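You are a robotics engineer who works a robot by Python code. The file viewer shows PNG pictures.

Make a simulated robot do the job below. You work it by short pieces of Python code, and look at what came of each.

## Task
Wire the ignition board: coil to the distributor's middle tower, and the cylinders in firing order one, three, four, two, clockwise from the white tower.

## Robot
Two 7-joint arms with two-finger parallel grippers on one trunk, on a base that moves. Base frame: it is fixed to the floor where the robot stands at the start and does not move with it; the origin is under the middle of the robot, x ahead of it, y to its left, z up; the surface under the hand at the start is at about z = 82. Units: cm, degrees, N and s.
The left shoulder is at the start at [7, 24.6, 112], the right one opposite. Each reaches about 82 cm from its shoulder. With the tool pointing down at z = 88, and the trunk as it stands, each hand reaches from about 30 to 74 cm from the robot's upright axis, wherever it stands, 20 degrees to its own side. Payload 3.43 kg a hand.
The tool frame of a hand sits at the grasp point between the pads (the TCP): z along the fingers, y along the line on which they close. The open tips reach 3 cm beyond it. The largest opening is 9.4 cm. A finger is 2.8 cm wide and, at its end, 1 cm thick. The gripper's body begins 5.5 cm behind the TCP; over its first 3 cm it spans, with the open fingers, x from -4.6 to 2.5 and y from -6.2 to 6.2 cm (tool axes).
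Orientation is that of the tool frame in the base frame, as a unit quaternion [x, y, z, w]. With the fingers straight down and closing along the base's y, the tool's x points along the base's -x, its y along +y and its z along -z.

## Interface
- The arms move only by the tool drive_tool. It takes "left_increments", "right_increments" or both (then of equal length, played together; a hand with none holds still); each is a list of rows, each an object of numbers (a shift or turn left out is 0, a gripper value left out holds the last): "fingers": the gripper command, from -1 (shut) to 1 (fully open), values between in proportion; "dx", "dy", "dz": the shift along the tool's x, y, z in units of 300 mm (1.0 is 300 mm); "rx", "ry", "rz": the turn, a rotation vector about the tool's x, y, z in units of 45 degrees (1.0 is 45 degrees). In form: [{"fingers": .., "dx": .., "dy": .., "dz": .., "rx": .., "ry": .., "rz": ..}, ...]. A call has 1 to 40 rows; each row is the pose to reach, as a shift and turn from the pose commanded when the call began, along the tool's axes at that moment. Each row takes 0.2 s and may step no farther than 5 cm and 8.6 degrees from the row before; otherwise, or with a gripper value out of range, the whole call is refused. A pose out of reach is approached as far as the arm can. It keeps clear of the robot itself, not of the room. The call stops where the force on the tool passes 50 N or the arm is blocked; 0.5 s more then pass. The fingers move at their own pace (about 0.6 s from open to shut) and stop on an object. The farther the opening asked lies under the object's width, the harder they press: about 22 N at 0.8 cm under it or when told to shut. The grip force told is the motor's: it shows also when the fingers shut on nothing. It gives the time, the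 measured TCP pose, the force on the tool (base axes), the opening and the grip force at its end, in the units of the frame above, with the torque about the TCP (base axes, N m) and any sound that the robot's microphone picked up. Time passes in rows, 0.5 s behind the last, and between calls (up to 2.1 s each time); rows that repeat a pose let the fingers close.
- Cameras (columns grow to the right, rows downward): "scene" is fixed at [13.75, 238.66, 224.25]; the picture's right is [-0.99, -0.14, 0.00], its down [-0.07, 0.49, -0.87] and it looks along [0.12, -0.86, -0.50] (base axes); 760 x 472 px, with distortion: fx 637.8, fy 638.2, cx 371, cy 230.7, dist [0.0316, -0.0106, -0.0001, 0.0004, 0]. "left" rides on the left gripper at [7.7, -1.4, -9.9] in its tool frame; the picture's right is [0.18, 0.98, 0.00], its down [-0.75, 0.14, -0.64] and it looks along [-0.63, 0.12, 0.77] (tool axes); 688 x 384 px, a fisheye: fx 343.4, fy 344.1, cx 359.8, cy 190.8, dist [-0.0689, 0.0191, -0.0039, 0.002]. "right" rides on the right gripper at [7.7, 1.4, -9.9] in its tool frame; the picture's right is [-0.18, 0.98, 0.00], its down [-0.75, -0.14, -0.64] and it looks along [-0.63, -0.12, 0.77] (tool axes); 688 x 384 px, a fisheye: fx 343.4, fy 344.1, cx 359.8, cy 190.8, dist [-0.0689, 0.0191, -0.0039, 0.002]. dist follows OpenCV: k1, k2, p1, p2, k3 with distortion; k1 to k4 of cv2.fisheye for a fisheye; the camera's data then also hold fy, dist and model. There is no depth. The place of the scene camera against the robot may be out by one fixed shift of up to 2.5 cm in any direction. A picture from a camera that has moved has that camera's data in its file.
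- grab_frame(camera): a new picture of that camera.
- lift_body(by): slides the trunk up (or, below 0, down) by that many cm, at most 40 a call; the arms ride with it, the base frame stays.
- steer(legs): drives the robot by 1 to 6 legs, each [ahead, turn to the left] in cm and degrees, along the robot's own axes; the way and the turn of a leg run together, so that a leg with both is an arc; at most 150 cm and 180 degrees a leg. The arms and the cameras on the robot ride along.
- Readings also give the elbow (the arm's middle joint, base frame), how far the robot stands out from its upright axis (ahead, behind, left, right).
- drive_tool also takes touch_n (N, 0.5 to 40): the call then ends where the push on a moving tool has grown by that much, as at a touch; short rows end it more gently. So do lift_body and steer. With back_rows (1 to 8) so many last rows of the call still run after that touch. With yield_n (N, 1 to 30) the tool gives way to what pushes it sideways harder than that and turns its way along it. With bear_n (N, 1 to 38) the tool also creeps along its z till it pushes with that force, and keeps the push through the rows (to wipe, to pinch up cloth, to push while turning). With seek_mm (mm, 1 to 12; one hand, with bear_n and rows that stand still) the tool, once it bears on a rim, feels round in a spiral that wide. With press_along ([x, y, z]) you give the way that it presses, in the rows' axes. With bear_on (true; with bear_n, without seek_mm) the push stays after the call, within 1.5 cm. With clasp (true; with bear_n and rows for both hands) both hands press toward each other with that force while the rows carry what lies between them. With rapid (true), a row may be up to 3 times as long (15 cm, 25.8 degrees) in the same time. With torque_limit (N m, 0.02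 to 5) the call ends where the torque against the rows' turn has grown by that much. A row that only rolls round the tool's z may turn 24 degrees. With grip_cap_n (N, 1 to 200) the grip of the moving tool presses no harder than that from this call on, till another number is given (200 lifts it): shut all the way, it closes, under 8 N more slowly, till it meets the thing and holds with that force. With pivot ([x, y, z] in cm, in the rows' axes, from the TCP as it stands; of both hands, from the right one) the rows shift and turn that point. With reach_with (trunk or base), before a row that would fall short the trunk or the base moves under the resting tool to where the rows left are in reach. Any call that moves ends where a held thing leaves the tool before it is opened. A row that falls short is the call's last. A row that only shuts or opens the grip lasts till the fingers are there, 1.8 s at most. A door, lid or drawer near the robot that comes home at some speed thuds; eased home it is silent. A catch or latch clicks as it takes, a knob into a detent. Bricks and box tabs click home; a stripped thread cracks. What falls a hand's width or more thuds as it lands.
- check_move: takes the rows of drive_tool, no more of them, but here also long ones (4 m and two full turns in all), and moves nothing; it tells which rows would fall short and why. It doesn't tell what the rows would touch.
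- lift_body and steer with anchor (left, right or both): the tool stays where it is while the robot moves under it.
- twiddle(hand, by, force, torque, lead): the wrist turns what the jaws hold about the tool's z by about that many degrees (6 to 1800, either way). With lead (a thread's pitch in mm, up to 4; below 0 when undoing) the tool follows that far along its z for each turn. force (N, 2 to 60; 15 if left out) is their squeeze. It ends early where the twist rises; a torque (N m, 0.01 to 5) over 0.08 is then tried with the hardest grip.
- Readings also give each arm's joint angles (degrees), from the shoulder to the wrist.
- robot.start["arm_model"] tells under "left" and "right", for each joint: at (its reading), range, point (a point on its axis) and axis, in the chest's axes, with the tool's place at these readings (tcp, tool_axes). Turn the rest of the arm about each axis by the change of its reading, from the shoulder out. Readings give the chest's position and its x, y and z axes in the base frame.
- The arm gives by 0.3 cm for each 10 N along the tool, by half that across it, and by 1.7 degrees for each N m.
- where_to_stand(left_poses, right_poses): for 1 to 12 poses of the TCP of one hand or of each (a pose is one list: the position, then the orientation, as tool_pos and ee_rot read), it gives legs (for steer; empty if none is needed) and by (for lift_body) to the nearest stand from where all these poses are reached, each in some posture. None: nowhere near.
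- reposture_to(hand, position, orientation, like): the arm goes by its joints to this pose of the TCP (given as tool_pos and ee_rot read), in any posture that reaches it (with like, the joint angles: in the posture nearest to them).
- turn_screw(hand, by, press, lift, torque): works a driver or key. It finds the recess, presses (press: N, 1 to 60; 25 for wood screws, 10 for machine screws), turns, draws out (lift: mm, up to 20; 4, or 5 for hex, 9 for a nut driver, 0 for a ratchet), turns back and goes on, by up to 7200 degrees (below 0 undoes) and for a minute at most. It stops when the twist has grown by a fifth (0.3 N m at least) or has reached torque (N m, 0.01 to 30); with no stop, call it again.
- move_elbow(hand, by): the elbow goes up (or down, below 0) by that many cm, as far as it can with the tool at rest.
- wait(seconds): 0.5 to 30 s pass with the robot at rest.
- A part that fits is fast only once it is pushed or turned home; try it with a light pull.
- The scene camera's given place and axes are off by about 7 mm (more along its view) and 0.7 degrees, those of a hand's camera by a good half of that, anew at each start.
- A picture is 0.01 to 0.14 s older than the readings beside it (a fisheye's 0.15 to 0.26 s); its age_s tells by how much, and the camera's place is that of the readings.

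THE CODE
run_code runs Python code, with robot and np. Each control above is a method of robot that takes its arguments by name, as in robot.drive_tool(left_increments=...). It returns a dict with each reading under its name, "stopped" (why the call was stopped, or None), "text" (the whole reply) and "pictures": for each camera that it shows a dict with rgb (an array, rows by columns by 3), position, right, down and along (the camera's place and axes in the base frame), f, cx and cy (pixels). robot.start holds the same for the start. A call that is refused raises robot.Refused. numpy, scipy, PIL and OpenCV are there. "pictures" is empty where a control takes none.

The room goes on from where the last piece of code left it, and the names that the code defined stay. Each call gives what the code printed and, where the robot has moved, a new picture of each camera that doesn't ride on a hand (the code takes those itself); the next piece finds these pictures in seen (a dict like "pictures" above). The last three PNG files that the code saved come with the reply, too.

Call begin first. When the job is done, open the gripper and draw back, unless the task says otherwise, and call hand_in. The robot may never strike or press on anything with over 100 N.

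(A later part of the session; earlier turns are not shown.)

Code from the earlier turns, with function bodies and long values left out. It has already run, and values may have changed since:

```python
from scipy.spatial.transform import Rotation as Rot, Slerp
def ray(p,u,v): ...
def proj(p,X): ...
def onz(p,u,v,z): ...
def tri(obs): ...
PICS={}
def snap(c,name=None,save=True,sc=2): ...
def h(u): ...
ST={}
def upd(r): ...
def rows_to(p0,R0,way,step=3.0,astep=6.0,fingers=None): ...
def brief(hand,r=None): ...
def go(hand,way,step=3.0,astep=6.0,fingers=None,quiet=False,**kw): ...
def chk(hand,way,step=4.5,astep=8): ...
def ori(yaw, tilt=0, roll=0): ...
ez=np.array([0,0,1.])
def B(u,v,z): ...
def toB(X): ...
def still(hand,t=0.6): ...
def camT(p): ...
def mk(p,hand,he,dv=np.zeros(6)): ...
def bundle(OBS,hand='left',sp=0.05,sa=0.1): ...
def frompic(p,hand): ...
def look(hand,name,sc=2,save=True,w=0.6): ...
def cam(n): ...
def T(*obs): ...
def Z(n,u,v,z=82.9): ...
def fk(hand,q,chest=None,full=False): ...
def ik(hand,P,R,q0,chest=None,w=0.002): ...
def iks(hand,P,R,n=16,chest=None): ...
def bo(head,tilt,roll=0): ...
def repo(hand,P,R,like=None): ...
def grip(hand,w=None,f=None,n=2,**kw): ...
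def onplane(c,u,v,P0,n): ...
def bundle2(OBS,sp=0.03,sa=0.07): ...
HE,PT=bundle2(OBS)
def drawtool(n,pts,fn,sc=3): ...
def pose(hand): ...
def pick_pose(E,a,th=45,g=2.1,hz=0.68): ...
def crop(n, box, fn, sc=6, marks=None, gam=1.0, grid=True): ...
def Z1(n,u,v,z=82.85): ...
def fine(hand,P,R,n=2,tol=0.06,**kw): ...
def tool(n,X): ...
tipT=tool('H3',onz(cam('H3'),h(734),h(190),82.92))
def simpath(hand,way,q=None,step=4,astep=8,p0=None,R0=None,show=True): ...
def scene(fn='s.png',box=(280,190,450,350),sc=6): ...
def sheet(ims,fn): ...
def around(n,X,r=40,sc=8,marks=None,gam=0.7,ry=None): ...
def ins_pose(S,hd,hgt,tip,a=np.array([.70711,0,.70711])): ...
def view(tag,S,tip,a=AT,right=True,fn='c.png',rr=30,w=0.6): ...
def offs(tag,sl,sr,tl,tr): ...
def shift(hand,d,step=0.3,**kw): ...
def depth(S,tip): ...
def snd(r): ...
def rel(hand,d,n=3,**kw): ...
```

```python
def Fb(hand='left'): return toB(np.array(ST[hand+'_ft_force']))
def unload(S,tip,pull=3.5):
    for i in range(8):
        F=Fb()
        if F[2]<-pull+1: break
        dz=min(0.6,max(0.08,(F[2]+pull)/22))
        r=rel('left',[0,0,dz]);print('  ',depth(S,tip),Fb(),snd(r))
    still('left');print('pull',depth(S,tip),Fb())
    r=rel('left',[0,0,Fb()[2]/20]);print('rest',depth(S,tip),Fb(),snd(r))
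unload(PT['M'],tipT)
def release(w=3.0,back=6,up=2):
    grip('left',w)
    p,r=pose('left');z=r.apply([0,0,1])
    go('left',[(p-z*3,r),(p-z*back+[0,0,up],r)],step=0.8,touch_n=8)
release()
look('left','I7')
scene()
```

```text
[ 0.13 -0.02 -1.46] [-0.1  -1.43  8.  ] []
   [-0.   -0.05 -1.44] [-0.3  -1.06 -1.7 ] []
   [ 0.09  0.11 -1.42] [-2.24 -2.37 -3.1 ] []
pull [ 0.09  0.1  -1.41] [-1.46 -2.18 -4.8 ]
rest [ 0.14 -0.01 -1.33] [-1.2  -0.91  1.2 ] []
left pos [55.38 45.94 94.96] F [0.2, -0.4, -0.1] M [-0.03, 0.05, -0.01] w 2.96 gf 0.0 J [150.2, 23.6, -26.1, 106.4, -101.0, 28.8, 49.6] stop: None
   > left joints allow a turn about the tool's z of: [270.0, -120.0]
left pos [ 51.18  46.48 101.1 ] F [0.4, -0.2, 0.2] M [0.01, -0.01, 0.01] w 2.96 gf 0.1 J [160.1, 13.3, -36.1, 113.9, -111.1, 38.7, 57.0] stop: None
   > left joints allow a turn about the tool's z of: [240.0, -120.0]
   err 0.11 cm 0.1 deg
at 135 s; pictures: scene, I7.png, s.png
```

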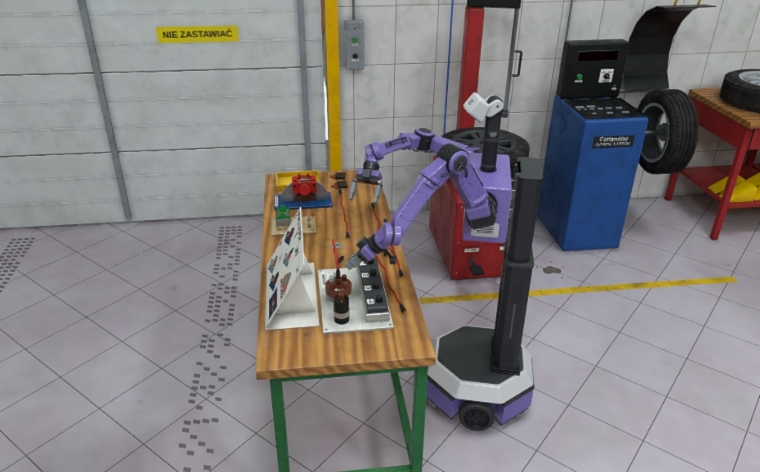

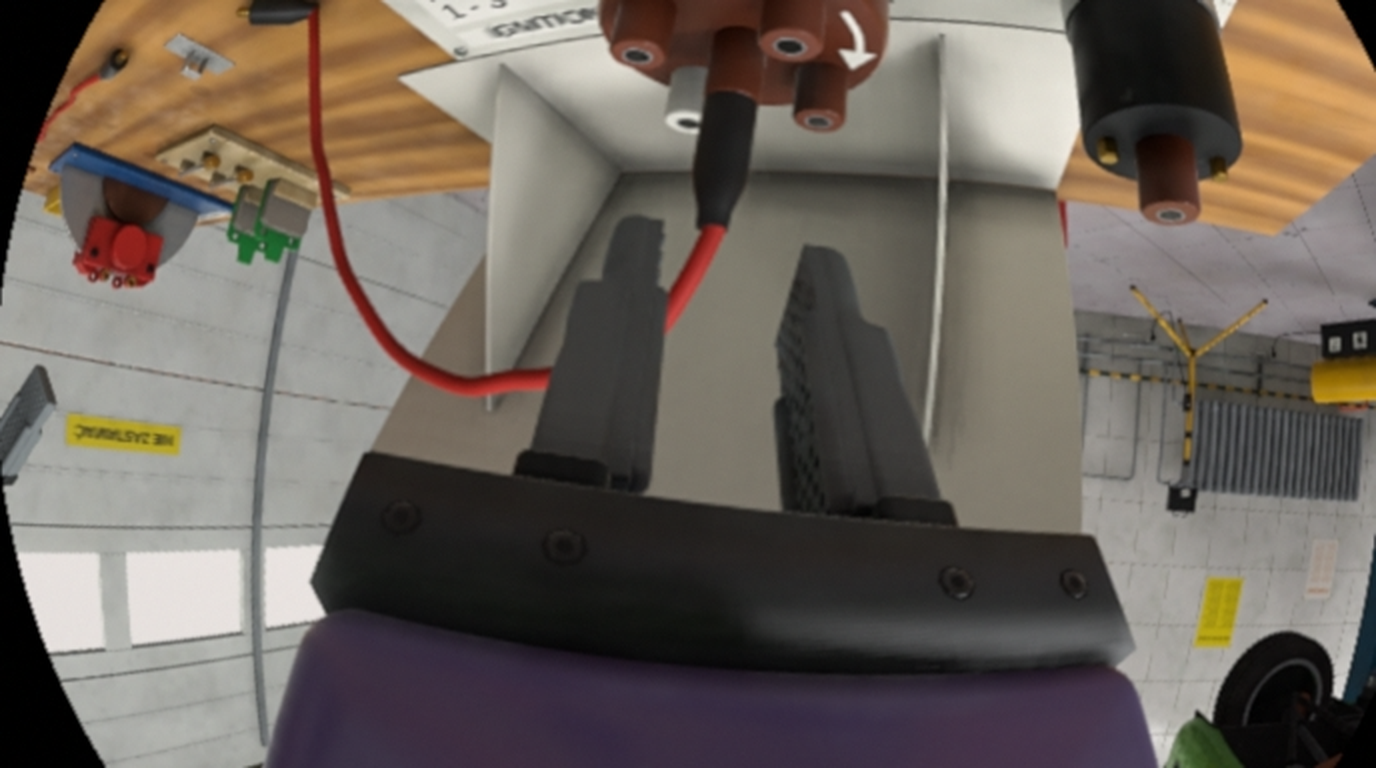

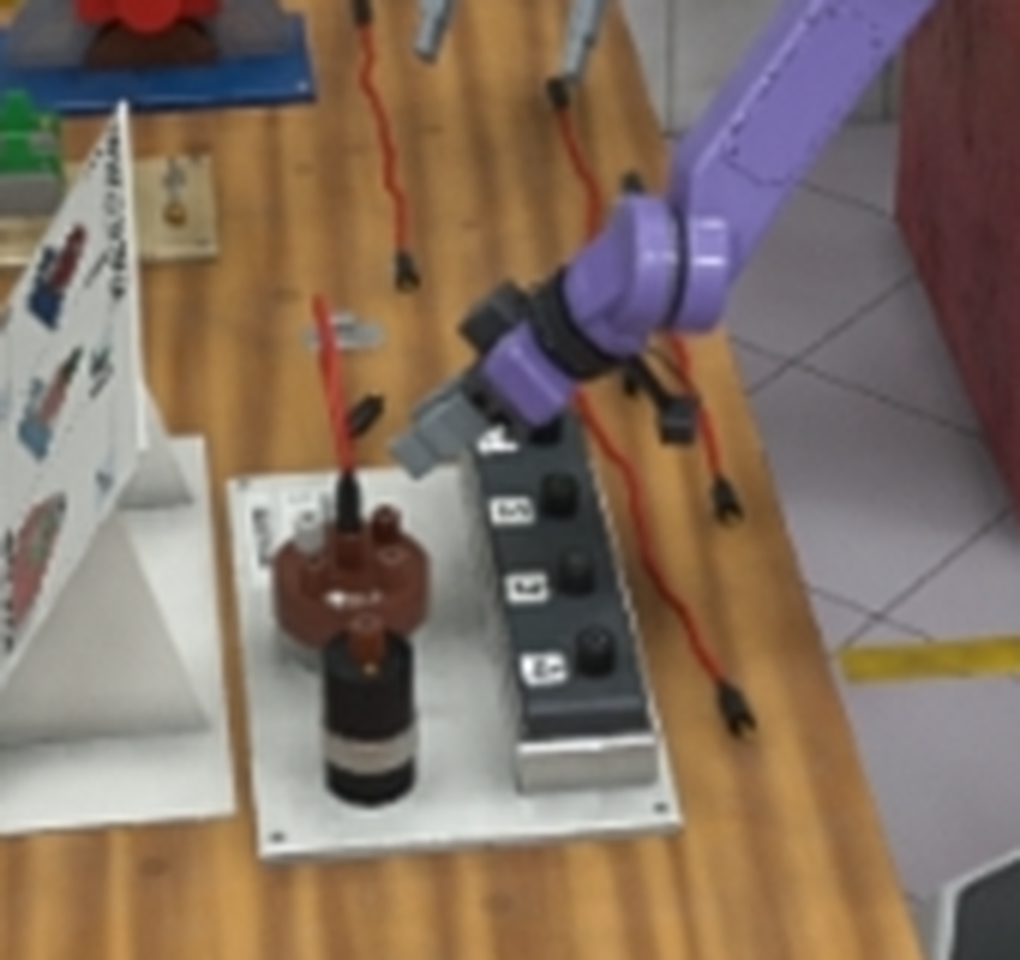

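```python
go('right',(B(52,-16,104),bo(55,12)),quiet=True)
look('right','J1r')
go('left',[(B(57,26,108),bo(-25,35)),(B(55,8,104),bo(-25,8))])
look('left','J1')
```

```text
left pos [ 49.36  31.66 105.77] F [-0.3, -1.3, -0.7] M [0.0, -0.02, -0.02] w 2.96 gf 0.0 J [164.0, -19.5, -24.8, 115.8, -146.9, 54.1, 109.9] stop: None
   > left hand out of reach, approached as far as the arm can: row 8 (row 8: the arm would meet the robot's body; short by 0.8 cm and 1.0 degrees)
   > left joints allow a turn about the tool's z of: [290.0, 0.0]
   err 9.01 cm 12.7 deg
at 141 s; pictures: scene, J1r.png, J1.png
```

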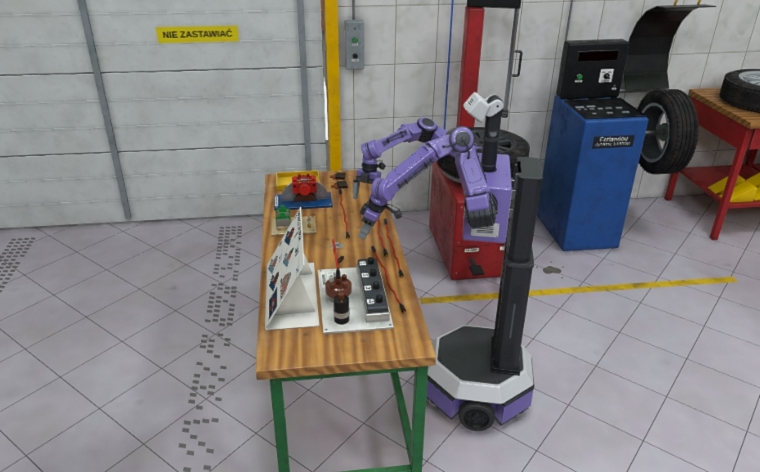

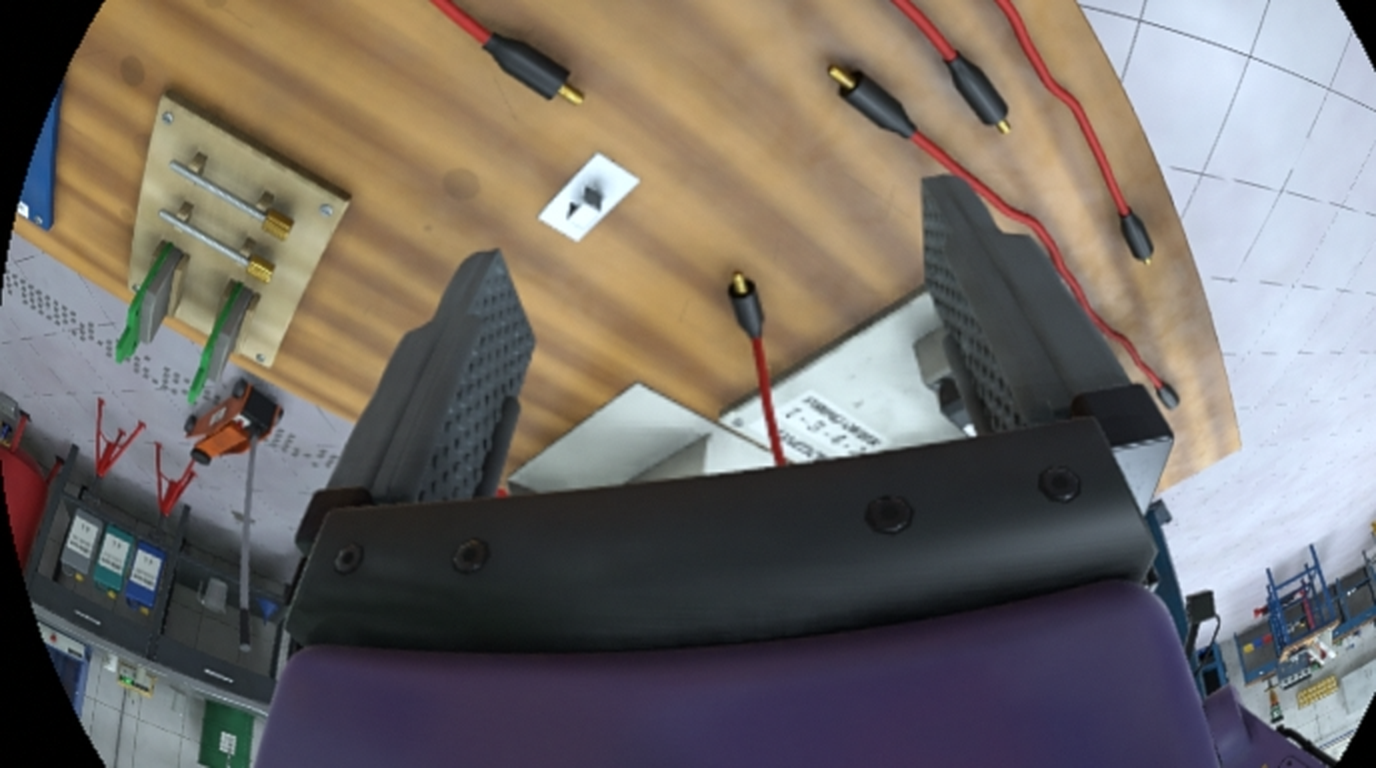

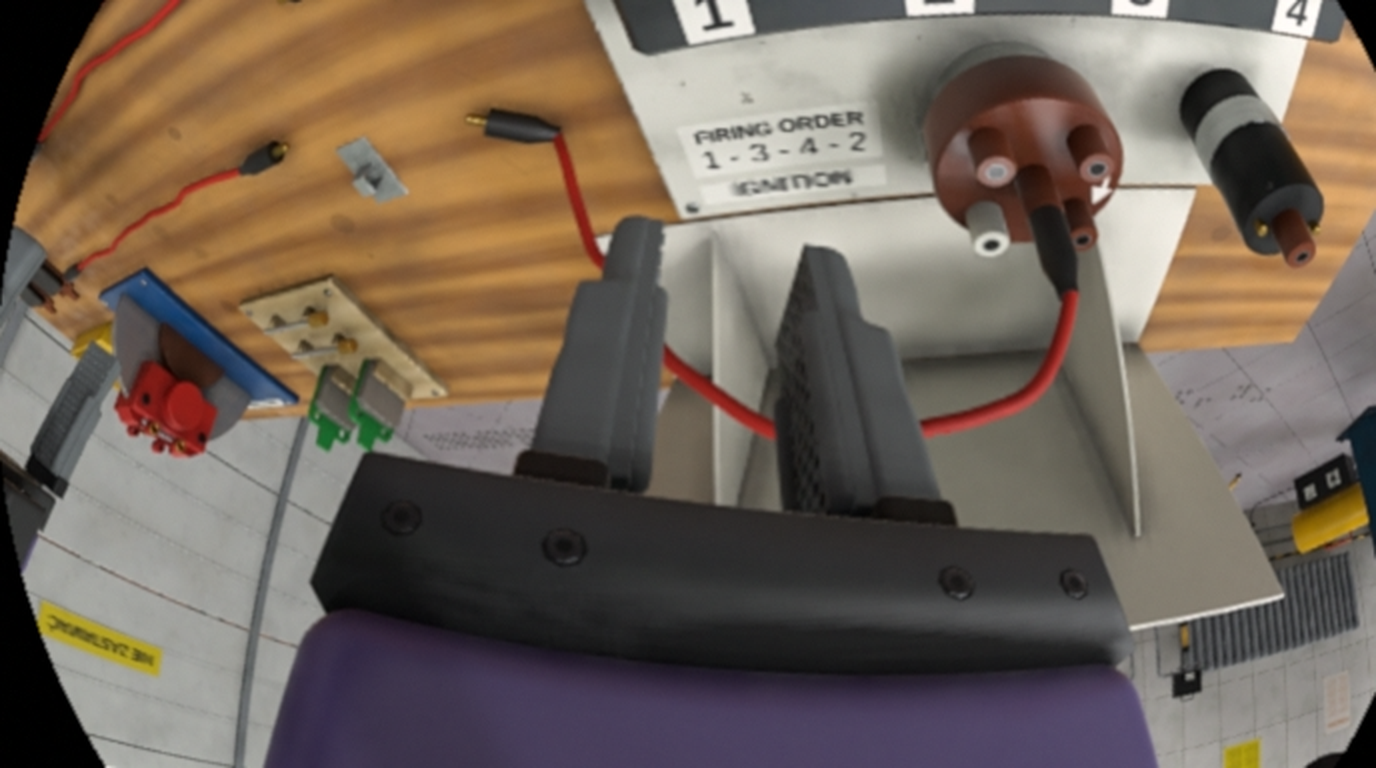

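```python
tp_,r1=T(('J1',466,120),('J1r',738,272),('I7',237,12));to_,r2=T(('J1',560,133),('J1r',757,337),('I7',316,9))
print(tp_,r1,to_,r2,np.linalg.norm(tp_-to_))
def redpts(n,thr=1.9):
    a=PICS[n]['rgb'].astype(float);m=(a[...,0]>thr*a[...,1])&(a[...,0]>thr*a[...,2])&(a[...,0]>70);return m
def epi(n1,q,n2,poly,lo=5,hi=60):
    # 3D point on the ray of q (2x px) in n1 nearest to a polyline (2x px) in n2
    c1,c2=cam(n1),cam(n2);d=ray(c1,h(q[0]),h(q[1]));P_=np.array(poly,float)
    D=np.vstack([np.linspace(P_[i],P_[i+1],60) for i in range(len(P_)-1)]);best=None
    for t in np.arange(lo,hi,0.05):
        X=c1['position']+t*d;e=np.min(np.linalg.norm(D-(proj(c2,X)*2+.5),axis=1))
        if best is None or e<best[0]: best=(e,X)
    return toB(best[1]),round(best[0],1)
poly=[(316,9),(315,100),(320,160),(340,265),(380,335),(420,372),(470,387),(548,379),(620,365),(668,320),(712,228)]
for q in [(578,205),(598,262),(670,360),(770,430),(925,430),(1020,403),(1050,370),(1070,292)]: print(q,epi('J1',q,'I7',poly))
print('rib',T(('J1',712,232),('I7',501,66),('I1',484,56)),T(('J1',1137,535),('H5',1231,501),('I1',958,516)),T(('I1',468,444),('I7',490,410),('C1',282,486)))
```

```text
[63.37 -1.91 82.84] [array([-0.2, -0.9]), array([-0.5,  0.7]), array([0., 0.])] [66.37  3.1  82.8 ] [array([-0. ,  0.4]), array([ 0.3, -0.4]), array([0.1, 0.1])] 5.840119901449372
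(578, 205) (array([67.44,  5.  , 88.17]), np.float64(0.6))
(598, 262) (array([68.14,  6.56, 91.82]), np.float64(0.2))
(670, 360) (array([68.35, 10.85, 97.77]), np.float64(0.6))
(770, 430) (array([ 68.88,  15.1 , 101.06]), np.float64(0.2))
(925, 430) (array([80.63, 21.69, 95.92]), np.float64(0.2))
(1020, 403) (array([ 68.85,  25.  , 100.73]), np.float64(3.1))
(1050, 370) (array([ 65.56,  25.6 , 101.26]), np.float64(0.3))
(1070, 292) (array([67.61, 27.82, 96.56]), np.float64(0.4))
rib (array([77.39,  9.19, 82.19]), [array([0.2, 0.5]), array([ 0.8, -0.8]), array([-1.1,  0.3])]) (array([ 83.3 ,  34.61, 102.68]), [array([ 0.5, -0.1]), array([-0.4, -0.1]), array([-0.3,  0. ])]) (array([ 83.07,   9.43, 102.65]), [array([-0.2, -0.1]), array([0.3, 0.6]), array([ 0. , -0.5])])
at 141 s; pictures: none, as the robot has not moved
```

```python
def pick_pose(E,a,th=45,g=None,hz=0.68):
    a=np.array(a,float);a[2]=0;a/=np.linalg.norm(a);s,c=np.sin(np.radians(th)),np.cos(np.radians(th))
    if g is None: g=2.7*s+0.15
    z=a*c-ez*s;x=a*s+ez*c;R=Rot.from_matrix(np.array([x,np.cross(z,x),z]).T)
    Gt=np.array([-1.35,0,3.05])+hz*np.array([c,0,-s])
    return E-g*a-R.apply(Gt),R
a2=B(*(tp_-to_));a2[2]=0;a2/=np.linalg.norm(a2);E2=B(*tp_)-1.43*a2;E2[2]=82.87
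P,R=pick_pose(E2,a2,75);print(toB(P))
tip75=R.inv().apply(E2+1.43*a2-P);a75=R.inv().apply(a2);print(tip75,a75)
PC,RC=ins_pose(PT['C'],-45,3,tip75,a75);print(toB(PC))
way=[(P+[0,0,14],R),(B(68,14,110),bo(10,0)),(B(68,32,112),bo(-35,25)),(PC+[0,0,5],RC),(PC,RC),(PC-[0,0,4.5],RC)]
seen_=[]
for q in iks('left',P,R,14):
    if any(np.abs(q-s).max()<35 for s in seen_): continue
    seen_.append(q);print('start',q.round(0));simpath('left',way,q,p0=P,R0=R)
print(ST['left_joint angles'])
```

```text
[65.26  1.24 85.49]
[2.87 0.   3.48] [ 0.97 -0.    0.26]
[ 66.    43.65 101.4 ]
start [109.  16.  29.  59.  -2. -71. 103.]
[65.26  1.24 99.49] [123.  17.  31.  60.   5. -87. 113.] maxerr 0.00 maxstep 5 elbow [ 39.  22. 125.]
[ 68.  14. 110.] [ 132.   27.   35.   57.   -9. -107.   70.] maxerr 0.00 maxstep 7 elbow [ 37.  27. 128.]
[ 68.  32. 112.] [146.  66.  43.  75. -38. -92.  10.] maxerr 0.00 maxstep 10 elbow [ 29.  44. 122.]
[ 66.    43.65 106.4 ] [160. 107.  39.  76. -27. -71. -45.] maxerr 0.00 maxstep 10 elbow [ 21.  49. 105.]
[ 66.    43.65 101.4 ] [162. 111.  33.  75. -27. -69. -52.] maxerr 0.00 maxstep 3 elbow [ 21.  49. 103.]
[66.   43.65 96.9 ] [165. 114.  28.  73. -27. -68. -58.] maxerr 0.00 maxstep 3 elbow [ 21.  48. 101.]
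start [  99.   26.   56.   59.  107.   80. -108.]
[65.26  1.24 99.49] [ 113.   27.   56.   60.  106.   95. -111.] maxerr 0.00 maxstep 4 elbow [ 41.  25. 121.]
[ 68.  14. 110.] [ 129.   34.   48.   62.   90.  108. -170.] maxerr 1.04 maxstep 10 elbow [ 37.  30. 126.]
[ 68.  32. 112.] [ 168.   54.    9.   98.   84.   56. -170.] maxerr 9.16 maxstep 9 elbow [ 26.  42. 128.]
[ 66.    43.65 106.4 ] [ 23. 105. 138.  76.  26. -60. -79.] maxerr 10.44 maxstep 146 elbow [ 21.  49. 118.]
[ 66.    43.65 101.4 ] [ 23. 101. 134.  75.  28. -59. -86.] maxerr 0.00 maxstep 4 elbow [ 22.  49. 116.]
[66.   43.65 96.9 ] [ 23.  97. 131.  73.  30. -59. -91.] maxerr 0.00 maxstep 3 elbow [ 23.  49. 114.]
start [ 112.  -11.  -17.   59. -162.   75. -144.]
[65.26  1.24 99.49] [ 124.  -17.  -28.   60. -162.   96. -151.] maxerr 0.00 maxstep 6 elbow [ 35.   8. 126.]
[ 68.  14. 110.] [ 145.  -21.  -27.   84. -162.   61. -170.] maxerr 10.23 maxstep 11 elbow [ 28.   8. 133.]
[ 68.  32. 112.] [ 150.  -19.  -29.  117. -162.  -21. -170.] maxerr 19.10 maxstep 12 elbow [ 27.   9. 135.]
[ 66.    43.65 106.4 ] [ 105.   18.  -77.   76. -159. -151.  -50.] maxerr 18.64 maxstep 122 elbow [ 42.  26. 118.]
[ 66.    43.65 101.4 ] [  98.   19.  -74.   75. -157. -149.  -54.] maxerr 0.00 maxstep 3 elbow [ 42.  26. 115.]
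[66.   43.65 96.9 ] [  92.   20.  -71.   73. -154. -147.  -58.] maxerr 0.00 maxstep 3 elbow [ 42.  27. 112.]
start [113.  -6.  -8.  58.  49. -72.  82.]
[65.26  1.24 99.49] [128.  -5.  -7.  60.  50. -88.  92.] maxerr 0.00 maxstep 5 elbow [ 36.  13. 127.]
[ 68.  14. 110.] [138.   3. -10.  57.  34. -97.  46.] maxerr 0.00 maxstep 8 elbow [ 35.  18. 131.]
[ 68.  32. 112.] [160.  32. -12.  75.  11. -68. -25.] maxerr 0.00 maxstep 12 elbow [ 28.  34. 134.]
[ 66.    43.65 106.4 ] [168.  56. -36.  76.  71. -73. -96.] maxerr 0.00 maxstep 18 elbow [ 25.  44. 126.]
[ 66.    43.65 101.4 ] [ 163.   61.  -33.   75.   70.  -71. -102.] maxerr 0.00 maxstep 3 elbow [ 26.  45. 123.]
[66.   43.65 96.9 ] [ 156.   66.  -28.   73.   69.  -70. -105.] maxerr 0.00 maxstep 4 elbow [ 27.  46. 120.]
start [ 112.    6.   12.   58.  162.   69. -125.]
[65.26  1.24 99.49] [ 127.    6.   11.   60.  158.   85. -128.] maxerr 0.00 maxstep 5 elbow [ 38.  17. 127.]
[ 68.  14. 110.] [ 129.   34.   48.   62.   90.  108. -170.] maxerr 1.04 maxstep 26 elbow [ 37.  30. 126.]
[ 68.  32. 112.] [ 168.   54.    9.   98.   84.   56. -170.] maxerr 9.16 maxstep 9 elbow [ 26.  42. 128.]
[ 66.    43.65 106.4 ] [ 23. 105. 138.  76.  26. -60. -79.] maxerr 10.44 maxstep 146 elbow [ 21.  49. 118.]
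[ 66.    43.65 101.4 ] [ 23. 101. 134.  75.  28. -59. -86.] maxerr 0.00 maxstep 4 elbow [ 22.  49. 116.]
[66.   43.65 96.9 ] [ 23.  97. 131.  73.  30. -59. -91.] maxerr 0.00 maxstep 3 elbow [ 23.  49. 114.]
[164.0, -19.4, -24.9, 115.8, -146.8, 54.2, 109.7]
at 141 s; pictures: none, as the robot has not moved
```

```python
go('right',(B(40,-32,112),bo(60,20)),quiet=True)
go('left',(B(52,26,116),bo(-25,20)),quiet=True)
q,e=ik('left',B(52,20,114),bo(20,0),[155,10,0,90,15,-85,60]);print(q,e)
repo('left',B(52,20,114),bo(20,0),q)
chk('left',[(P+[0,0,22],R),(P+[0,0,10],R),(P,R)])
```

```text
left pos [ 45.53  36.59 112.36] F [0.6, 0.1, 0.6] M [-0.01, 0.0, 0.04] w 2.96 gf 0.1 J [170.0, -19.2, -35.3, 114.3, -157.8, 68.9, 101.6] stop: None
   > left hand out of reach, approached as far as the arm can: row 4 (row 4: the arm would meet the robot's body; short by 2.2 cm and 0.0 degrees)
   > left joints allow a turn about the tool's z of: [270.0, 0.0]
   err 5.29 cm 0.3 deg
[168.   -16.45 -27.31 102.46  47.02 -89.35  31.78] 0.0027543980684686547
Traceback (most recent call last):
  File "code37", line 5, in <module>
    repo('left',B(52,20,114),bo(20,0),q)
    ~~~~^^^^^^^^^^^^^^^^^^^^^^^^^^^^^^^^
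  File "code12", line 5, in repo
    r=upd(robot.reposture_to(**kw));brief(hand,r);return r
          ~~~~~~~~~~~~~~~~~~^^^^^^
Refused: it found no way there; nothing moved
at 144 s; pictures: scene
```

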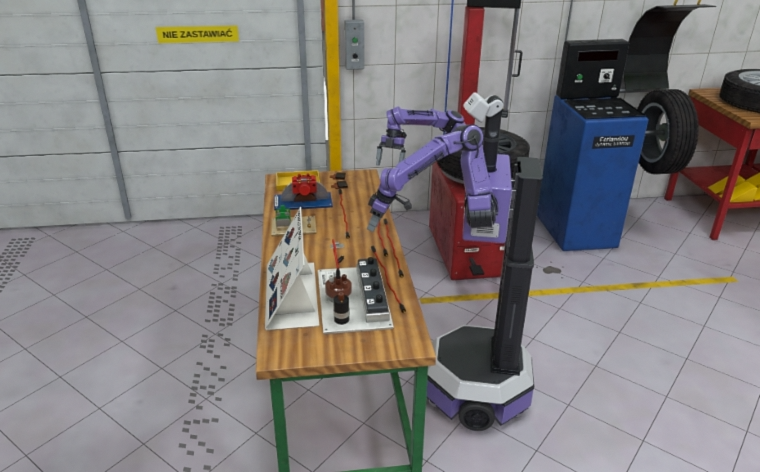

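```python
def lift(by,**kw):
    r=upd(robot.lift_body(by=by,**kw));print('chest',ST['chest position'],ST['trunk travel left (down, up)'],r['stopped'],snd(r));return r
lift(12)
go('left',(B(54,30,114),bo(-25,20)))
def jpath(hand,q1,q0=None,n=8):
    q0=np.array(ST[hand+'_joint angles']) if q0 is None else q0
    for t in np.linspace(0,1,n+1):
        q=q0+(q1-q0)*t;p,r,pts=fk(hand,q,full=True)
        print('  tip',toB(p+r.apply([0,0,3])).round(0),'cam',toB(p+r.apply([10,0,-10])).round(0),'wrist',toB(pts[5]).round(0),'elbow',toB(pts[3]).round(0))
q,e=ik('left',B(52,20,114),bo(0,0),[150,10,-10,100,10,-60,20]);print(q,e)
jpath('left',q)
```

```text
chest [0.05, 0.14, 123.96] [-82.0, 2.0] None []
left pos [ 43.45  43.86 113.98] F [-0.5, -0.2, 0.5] M [0.01, -0.01, 0.03] w 2.96 gf 0.1 J [156.6, -9.7, -43.5, 118.7, -141.0, 56.0, 82.9] stop: None
   > left joints allow a turn about the tool's z of: [270.0, -40.0]
   err 0.17 cm 0.2 deg
[166.31   6.56 -11.11 113.08  11.91 -61.17  22.89] 0.0003186552697953743
  tip [ 55.  30. 111.] cam [ 42.  36. 120.] wrist [ 48.  33. 132.] elbow [ 26.  15. 150.]
  tip [ 61.  29. 113.] cam [ 46.  35. 118.] wrist [ 49.  32. 131.] elbow [ 26.  16. 150.]
  tip [ 65.  30. 115.] cam [ 49.  34. 118.] wrist [ 50.  30. 131.] elbow [ 25.  17. 150.]
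  tip [ 67.  32. 116.] cam [ 50.  33. 118.] wrist [ 50.  29. 131.] elbow [ 25.  18. 150.]
  tip [ 66.  33. 116.] cam [ 50.  32. 118.] wrist [ 51.  27. 131.] elbow [ 25.  19. 151.]
  tip [ 64.  33. 115.] cam [ 49.  30. 119.] wrist [ 51.  25. 131.] elbow [ 25.  20. 151.]
  tip [ 61.  31. 113.] cam [ 46.  27. 119.] wrist [ 52.  24. 131.] elbow [ 24.  21. 151.]
  tip [ 57.  26. 111.] cam [ 44.  23. 121.] wrist [ 52.  22. 132.] elbow [ 24.  22. 151.]
  tip [ 52.  20. 111.] cam [ 42.  20. 124.] wrist [ 52.  20. 133.] elbow [ 24.  23. 151.]
at 148 s; pictures: scene
```

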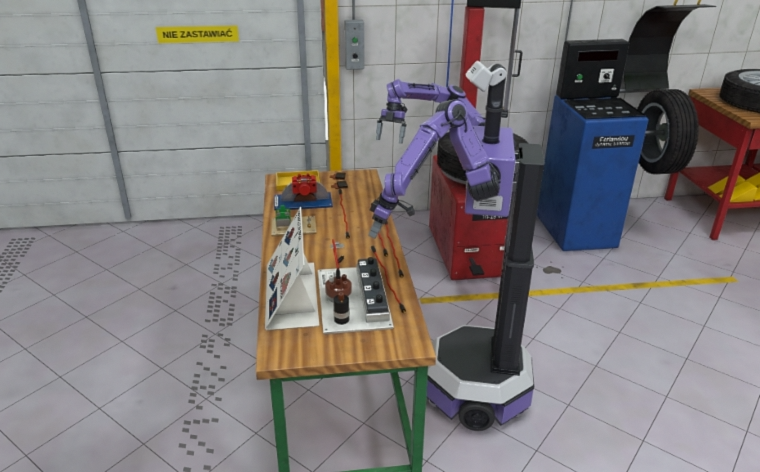

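```python
repo('left',B(52,20,114),bo(0,0),q)
go('left',(B(60,4,118),bo(50,-10)))
lift(-12)
chk('left',[(P+[0,0,12]+3*a2,R),(P+[0,0,5]+1.5*a2,R),(P,R)])
go('left',[(P+[0,0,12]+4*a2,R),(P+[0,0,6]+3*a2,R)],fingers=3.6/4.7-1)
look('left','K1')
```

```text
left pos [ 44.4   33.47 113.94] F [0.3, 0.3, -0.5] M [0.0, -0.01, -0.03] w 2.96 gf 0.1 J [166.0, 6.6, -11.1, 112.9, 11.9, -61.3, 22.9] stop: None
left pos [ 56.6   20.58 117.95] F [-0.3, 0.2, -0.5] M [0.0, -0.02, 0.01] w 2.96 gf 0.1 J [145.6, -5.5, -4.6, 77.5, 42.6, -87.3, 84.9] stop: None
   > left joints allow a turn about the tool's z of: [350.0, -90.0]
   err 0.09 cm 0.2 deg
chest [0.06, -0.09, 111.99] [-70.0, 14.0] None []
7 every row is in reach
left pos [61.61 16.62 91.01] F [0.0, -0.2, -0.3] M [0.0, -0.01, -0.02] w 3.59 gf 0.0 J [122.3, -6.7, -3.7, 64.8, 44.9, -73.9, 87.4] stop: None
   > left joints allow a turn about the tool's z of: [300.0, -90.0]
   err 0.31 cm 0.4 deg
at 159 s; pictures: scene, K1.png
```

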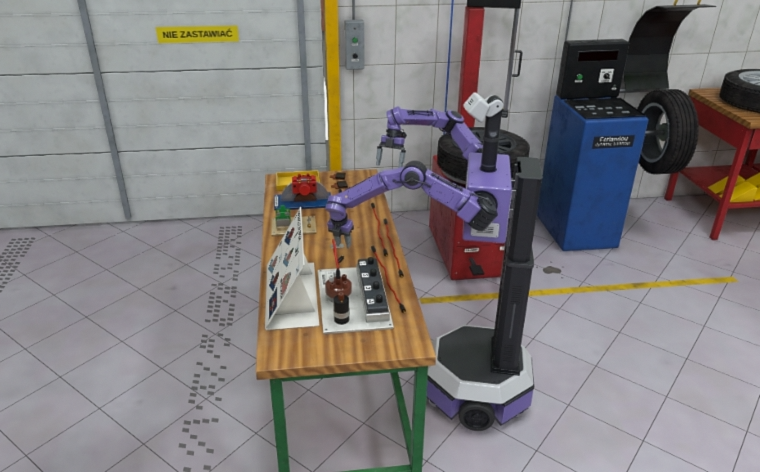

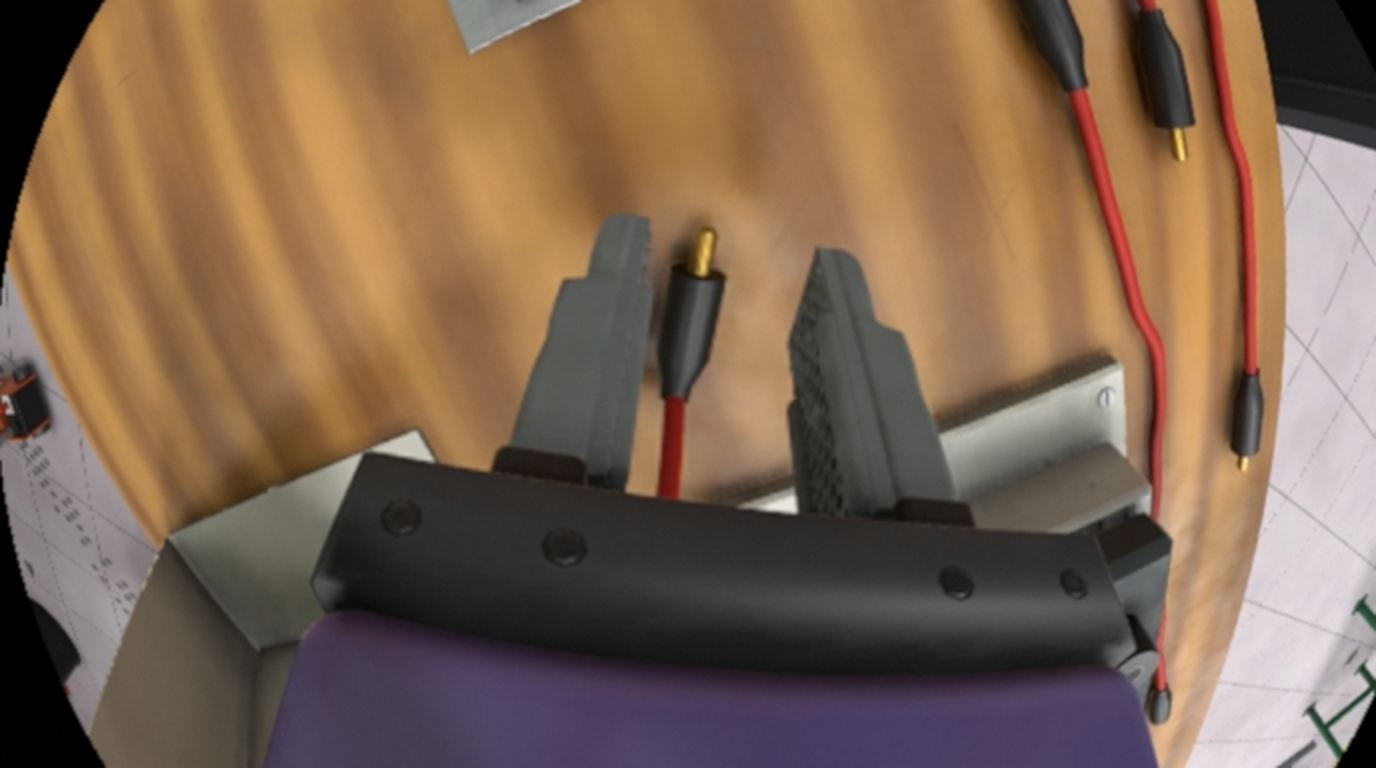

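```python
def plug_from(n,tip,top,z=82.9):
    t=onz(cam(n),h(tip[0]),h(tip[1]),z);o=onz(cam(n),h(top[0]),h(top[1]),z);a=(t-o);L=np.linalg.norm(a);a/=L
    E=(t+o)/2+a*(5.83/2-1.43);print('tip',toB(t),'top',toB(o),'len %.2f'%L,'dir',toB(a));return E,a
E2,a2=plug_from('K1',(708.5,228),(675,396))
P,R=pick_pose(E2,a2,75,hz=0.66)
go('left',[(P+[0,0,1.5]+1.5*a2,R),(P+[0,0,0.7],R)],step=0.6,touch_n=4)
look('left','K2')
print(toB(pose('left')[0]-P))
```

```text
tip [63.21 -1.93 82.9 ] top [66.24  2.97 82.9 ] len 5.76 dir [-0.52 -0.85  0.  ]
left pos [62.51 19.23 86.16] F [0.1, 0.2, 1.2] M [0.03, 0.03, 0.0] w 3.59 gf 0.0 J [114.0, -3.7, -4.7, 58.7, 43.2, -72.4, 83.1] stop: None
   > left joints allow a turn about the tool's z of: [290.0, -90.0]
   err 0.31 cm 0.4 deg
[ 0.31 -0.06  0.76]
at 163 s; pictures: scene, K2.png
```

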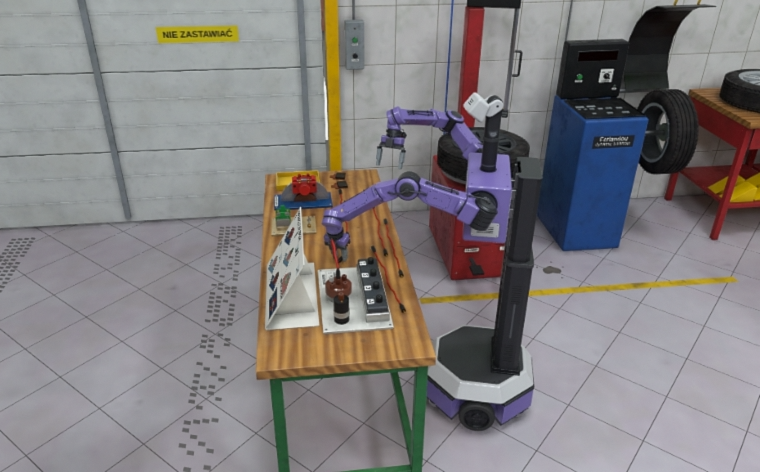

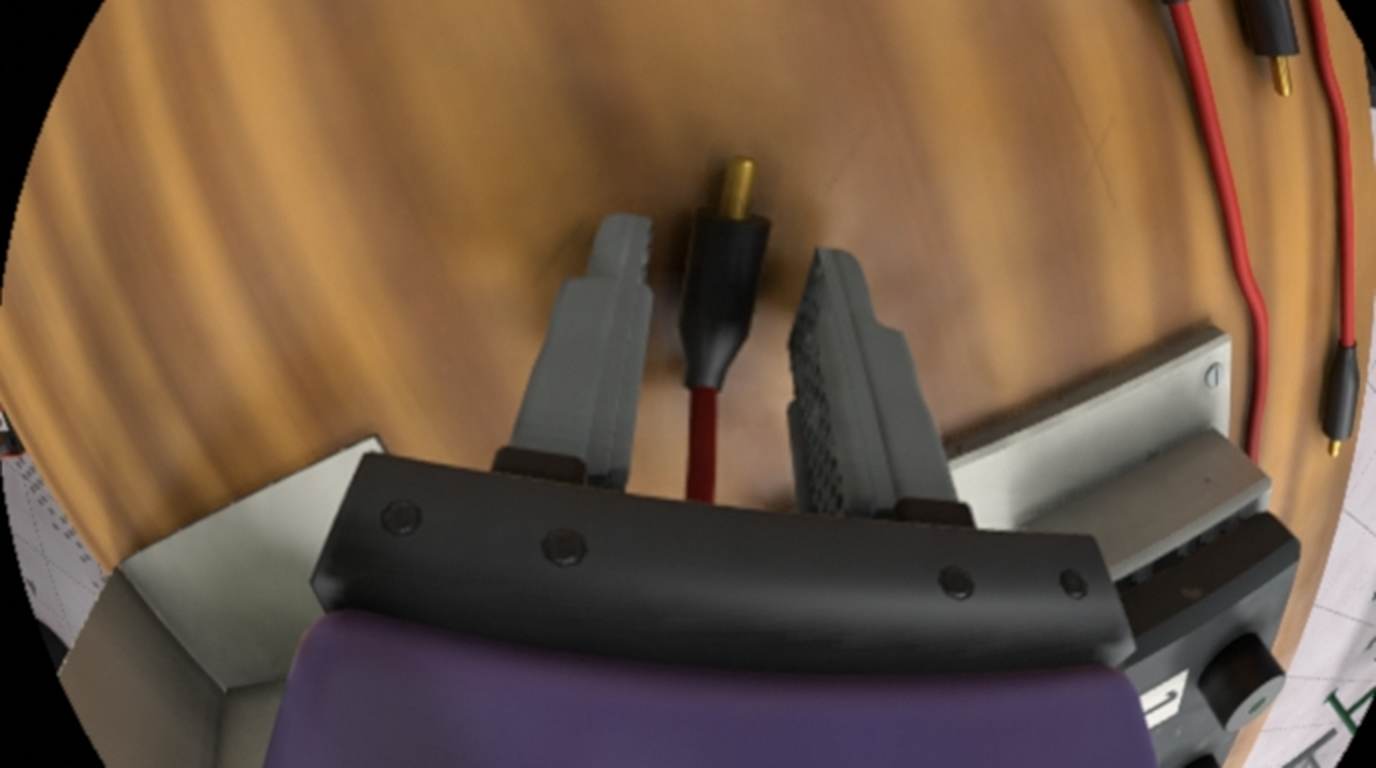

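```python
E2,a2=plug_from('K2',(743,156),(703,388))
P,R=pick_pose(E2,a2,75,hz=0.70)
def down_grip(P,R,tag):
    r=go('left',(P,R),step=0.1,touch_n=3,quiet=True);print('at',toB(pose('left')[0]-P),r['stopped'])
    if r['stopped']: rel('left',[0,0,0.08])
    grip('left',f=-1,n=3);look('left',tag)
down_grip(P,R,'K3')
shift('left',[0,0,3],step=0.8)
look('left','K4')
```

```text
tip [63.45 -1.99 82.9 ] top [66.47  3.   82.9 ] len 5.83 dir [-0.52 -0.86  0.  ]
at [ 0.02 -0.03 -0.06] None
left pos [62.44 19.21 85.31] F [-0.2, -0.1, 0.4] M [0.0, 0.01, 0.01] w 1.59 gf 22.7 J [113.0, -3.7, -4.8, 58.4, 43.2, -71.4, 83.4] stop: None
   > left joints allow a turn about the tool's z of: [290.0, -90.0]
left pos [62.43 19.18 88.39] F [-0.1, -0.3, 0.1] M [0.02, 0.02, -0.04] w 1.58 gf 21.8 J [117.0, -3.7, -4.4, 60.2, 43.3, -73.9, 85.1] stop: None
   > left joints allow a turn about the tool's z of: [290.0, -90.0]
   err 0.13 cm 0.1 deg
at 168 s; pictures: scene, K3.png, K4.png
```

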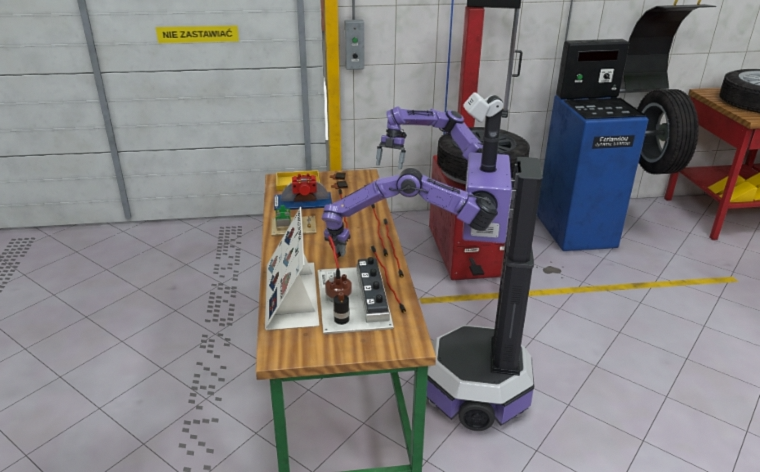

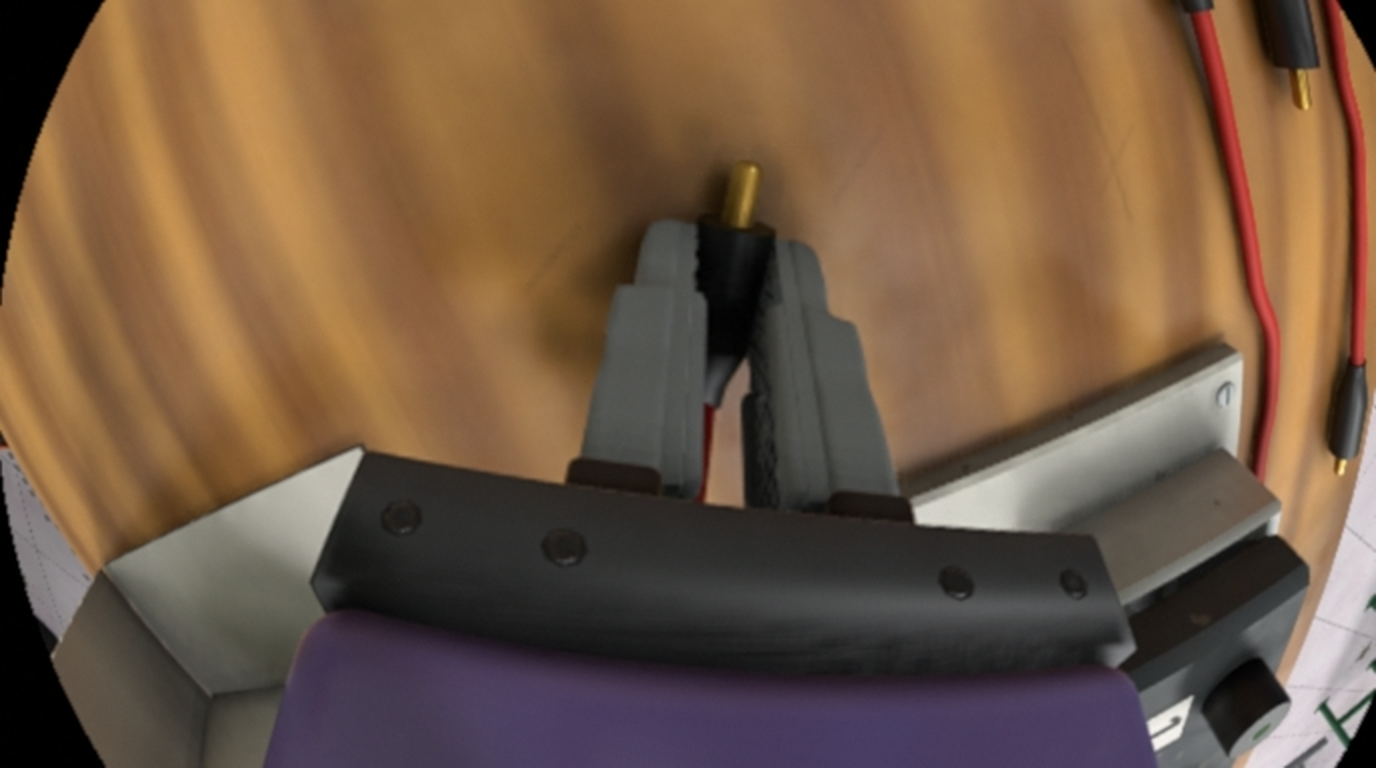

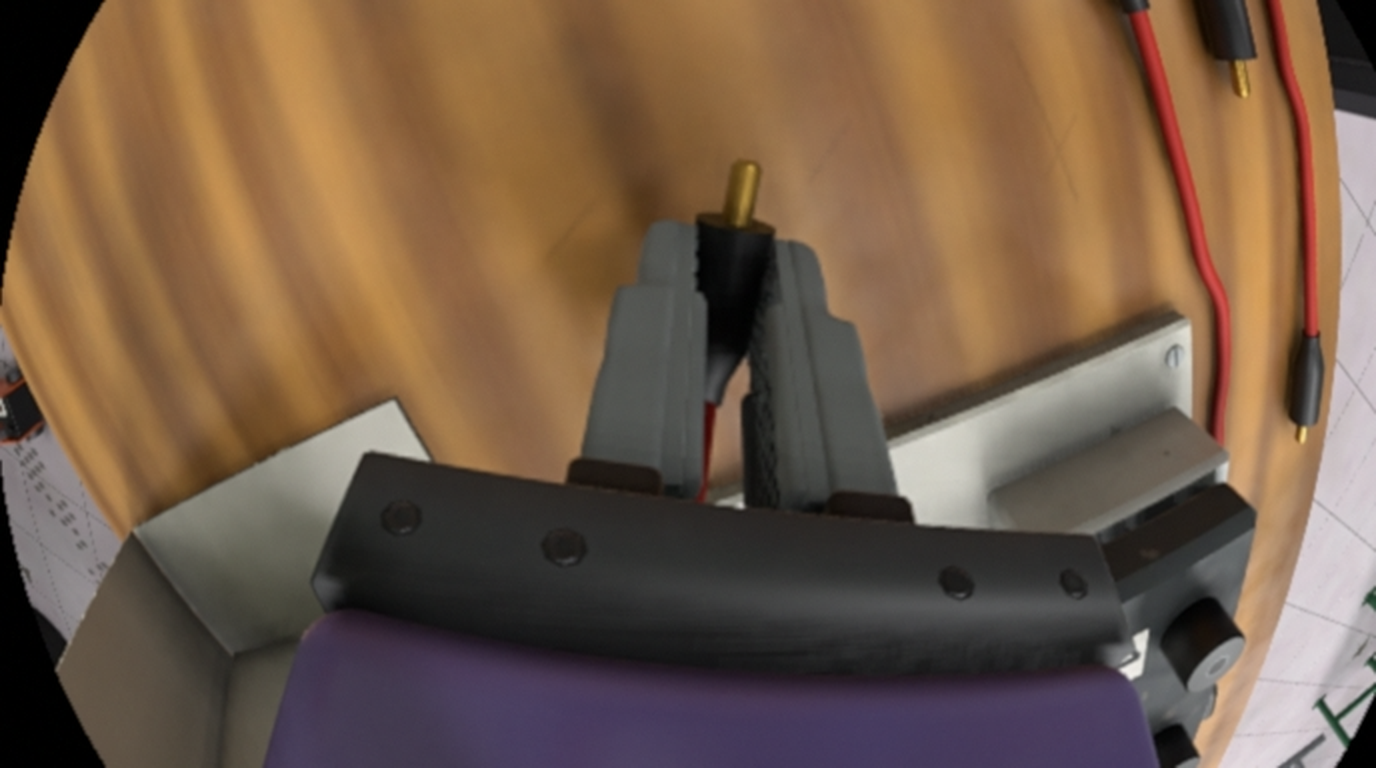

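```python
tipT=tool('K3',onz(cam('K3'),h(748),h(162),82.9));print(tipT)
p,r=pose('left')
go('left',[(p+[0,0,10],r),(B(68,12,107),bo(20,0))],step=1.5,astep=4)
go('right',(B(48,-18,110),bo(62,42)),quiet=True)
look('right','K5r');look('left','K5',w=0)
```

```text
[2.86 0.07 3.38]
left pos [ 61.9   30.53 106.93] F [0.4, -0.8, 0.2] M [-0.01, -0.01, -0.04] w 1.58 gf 22.8 J [136.8, 2.4, -7.2, 60.8, 30.0, -90.6, 55.6] stop: None
   > left joints allow a turn about the tool's z of: [270.0, -130.0]
   err 0.14 cm 0.5 deg
at 175 s; pictures: scene, K5r.png, K5.png
```

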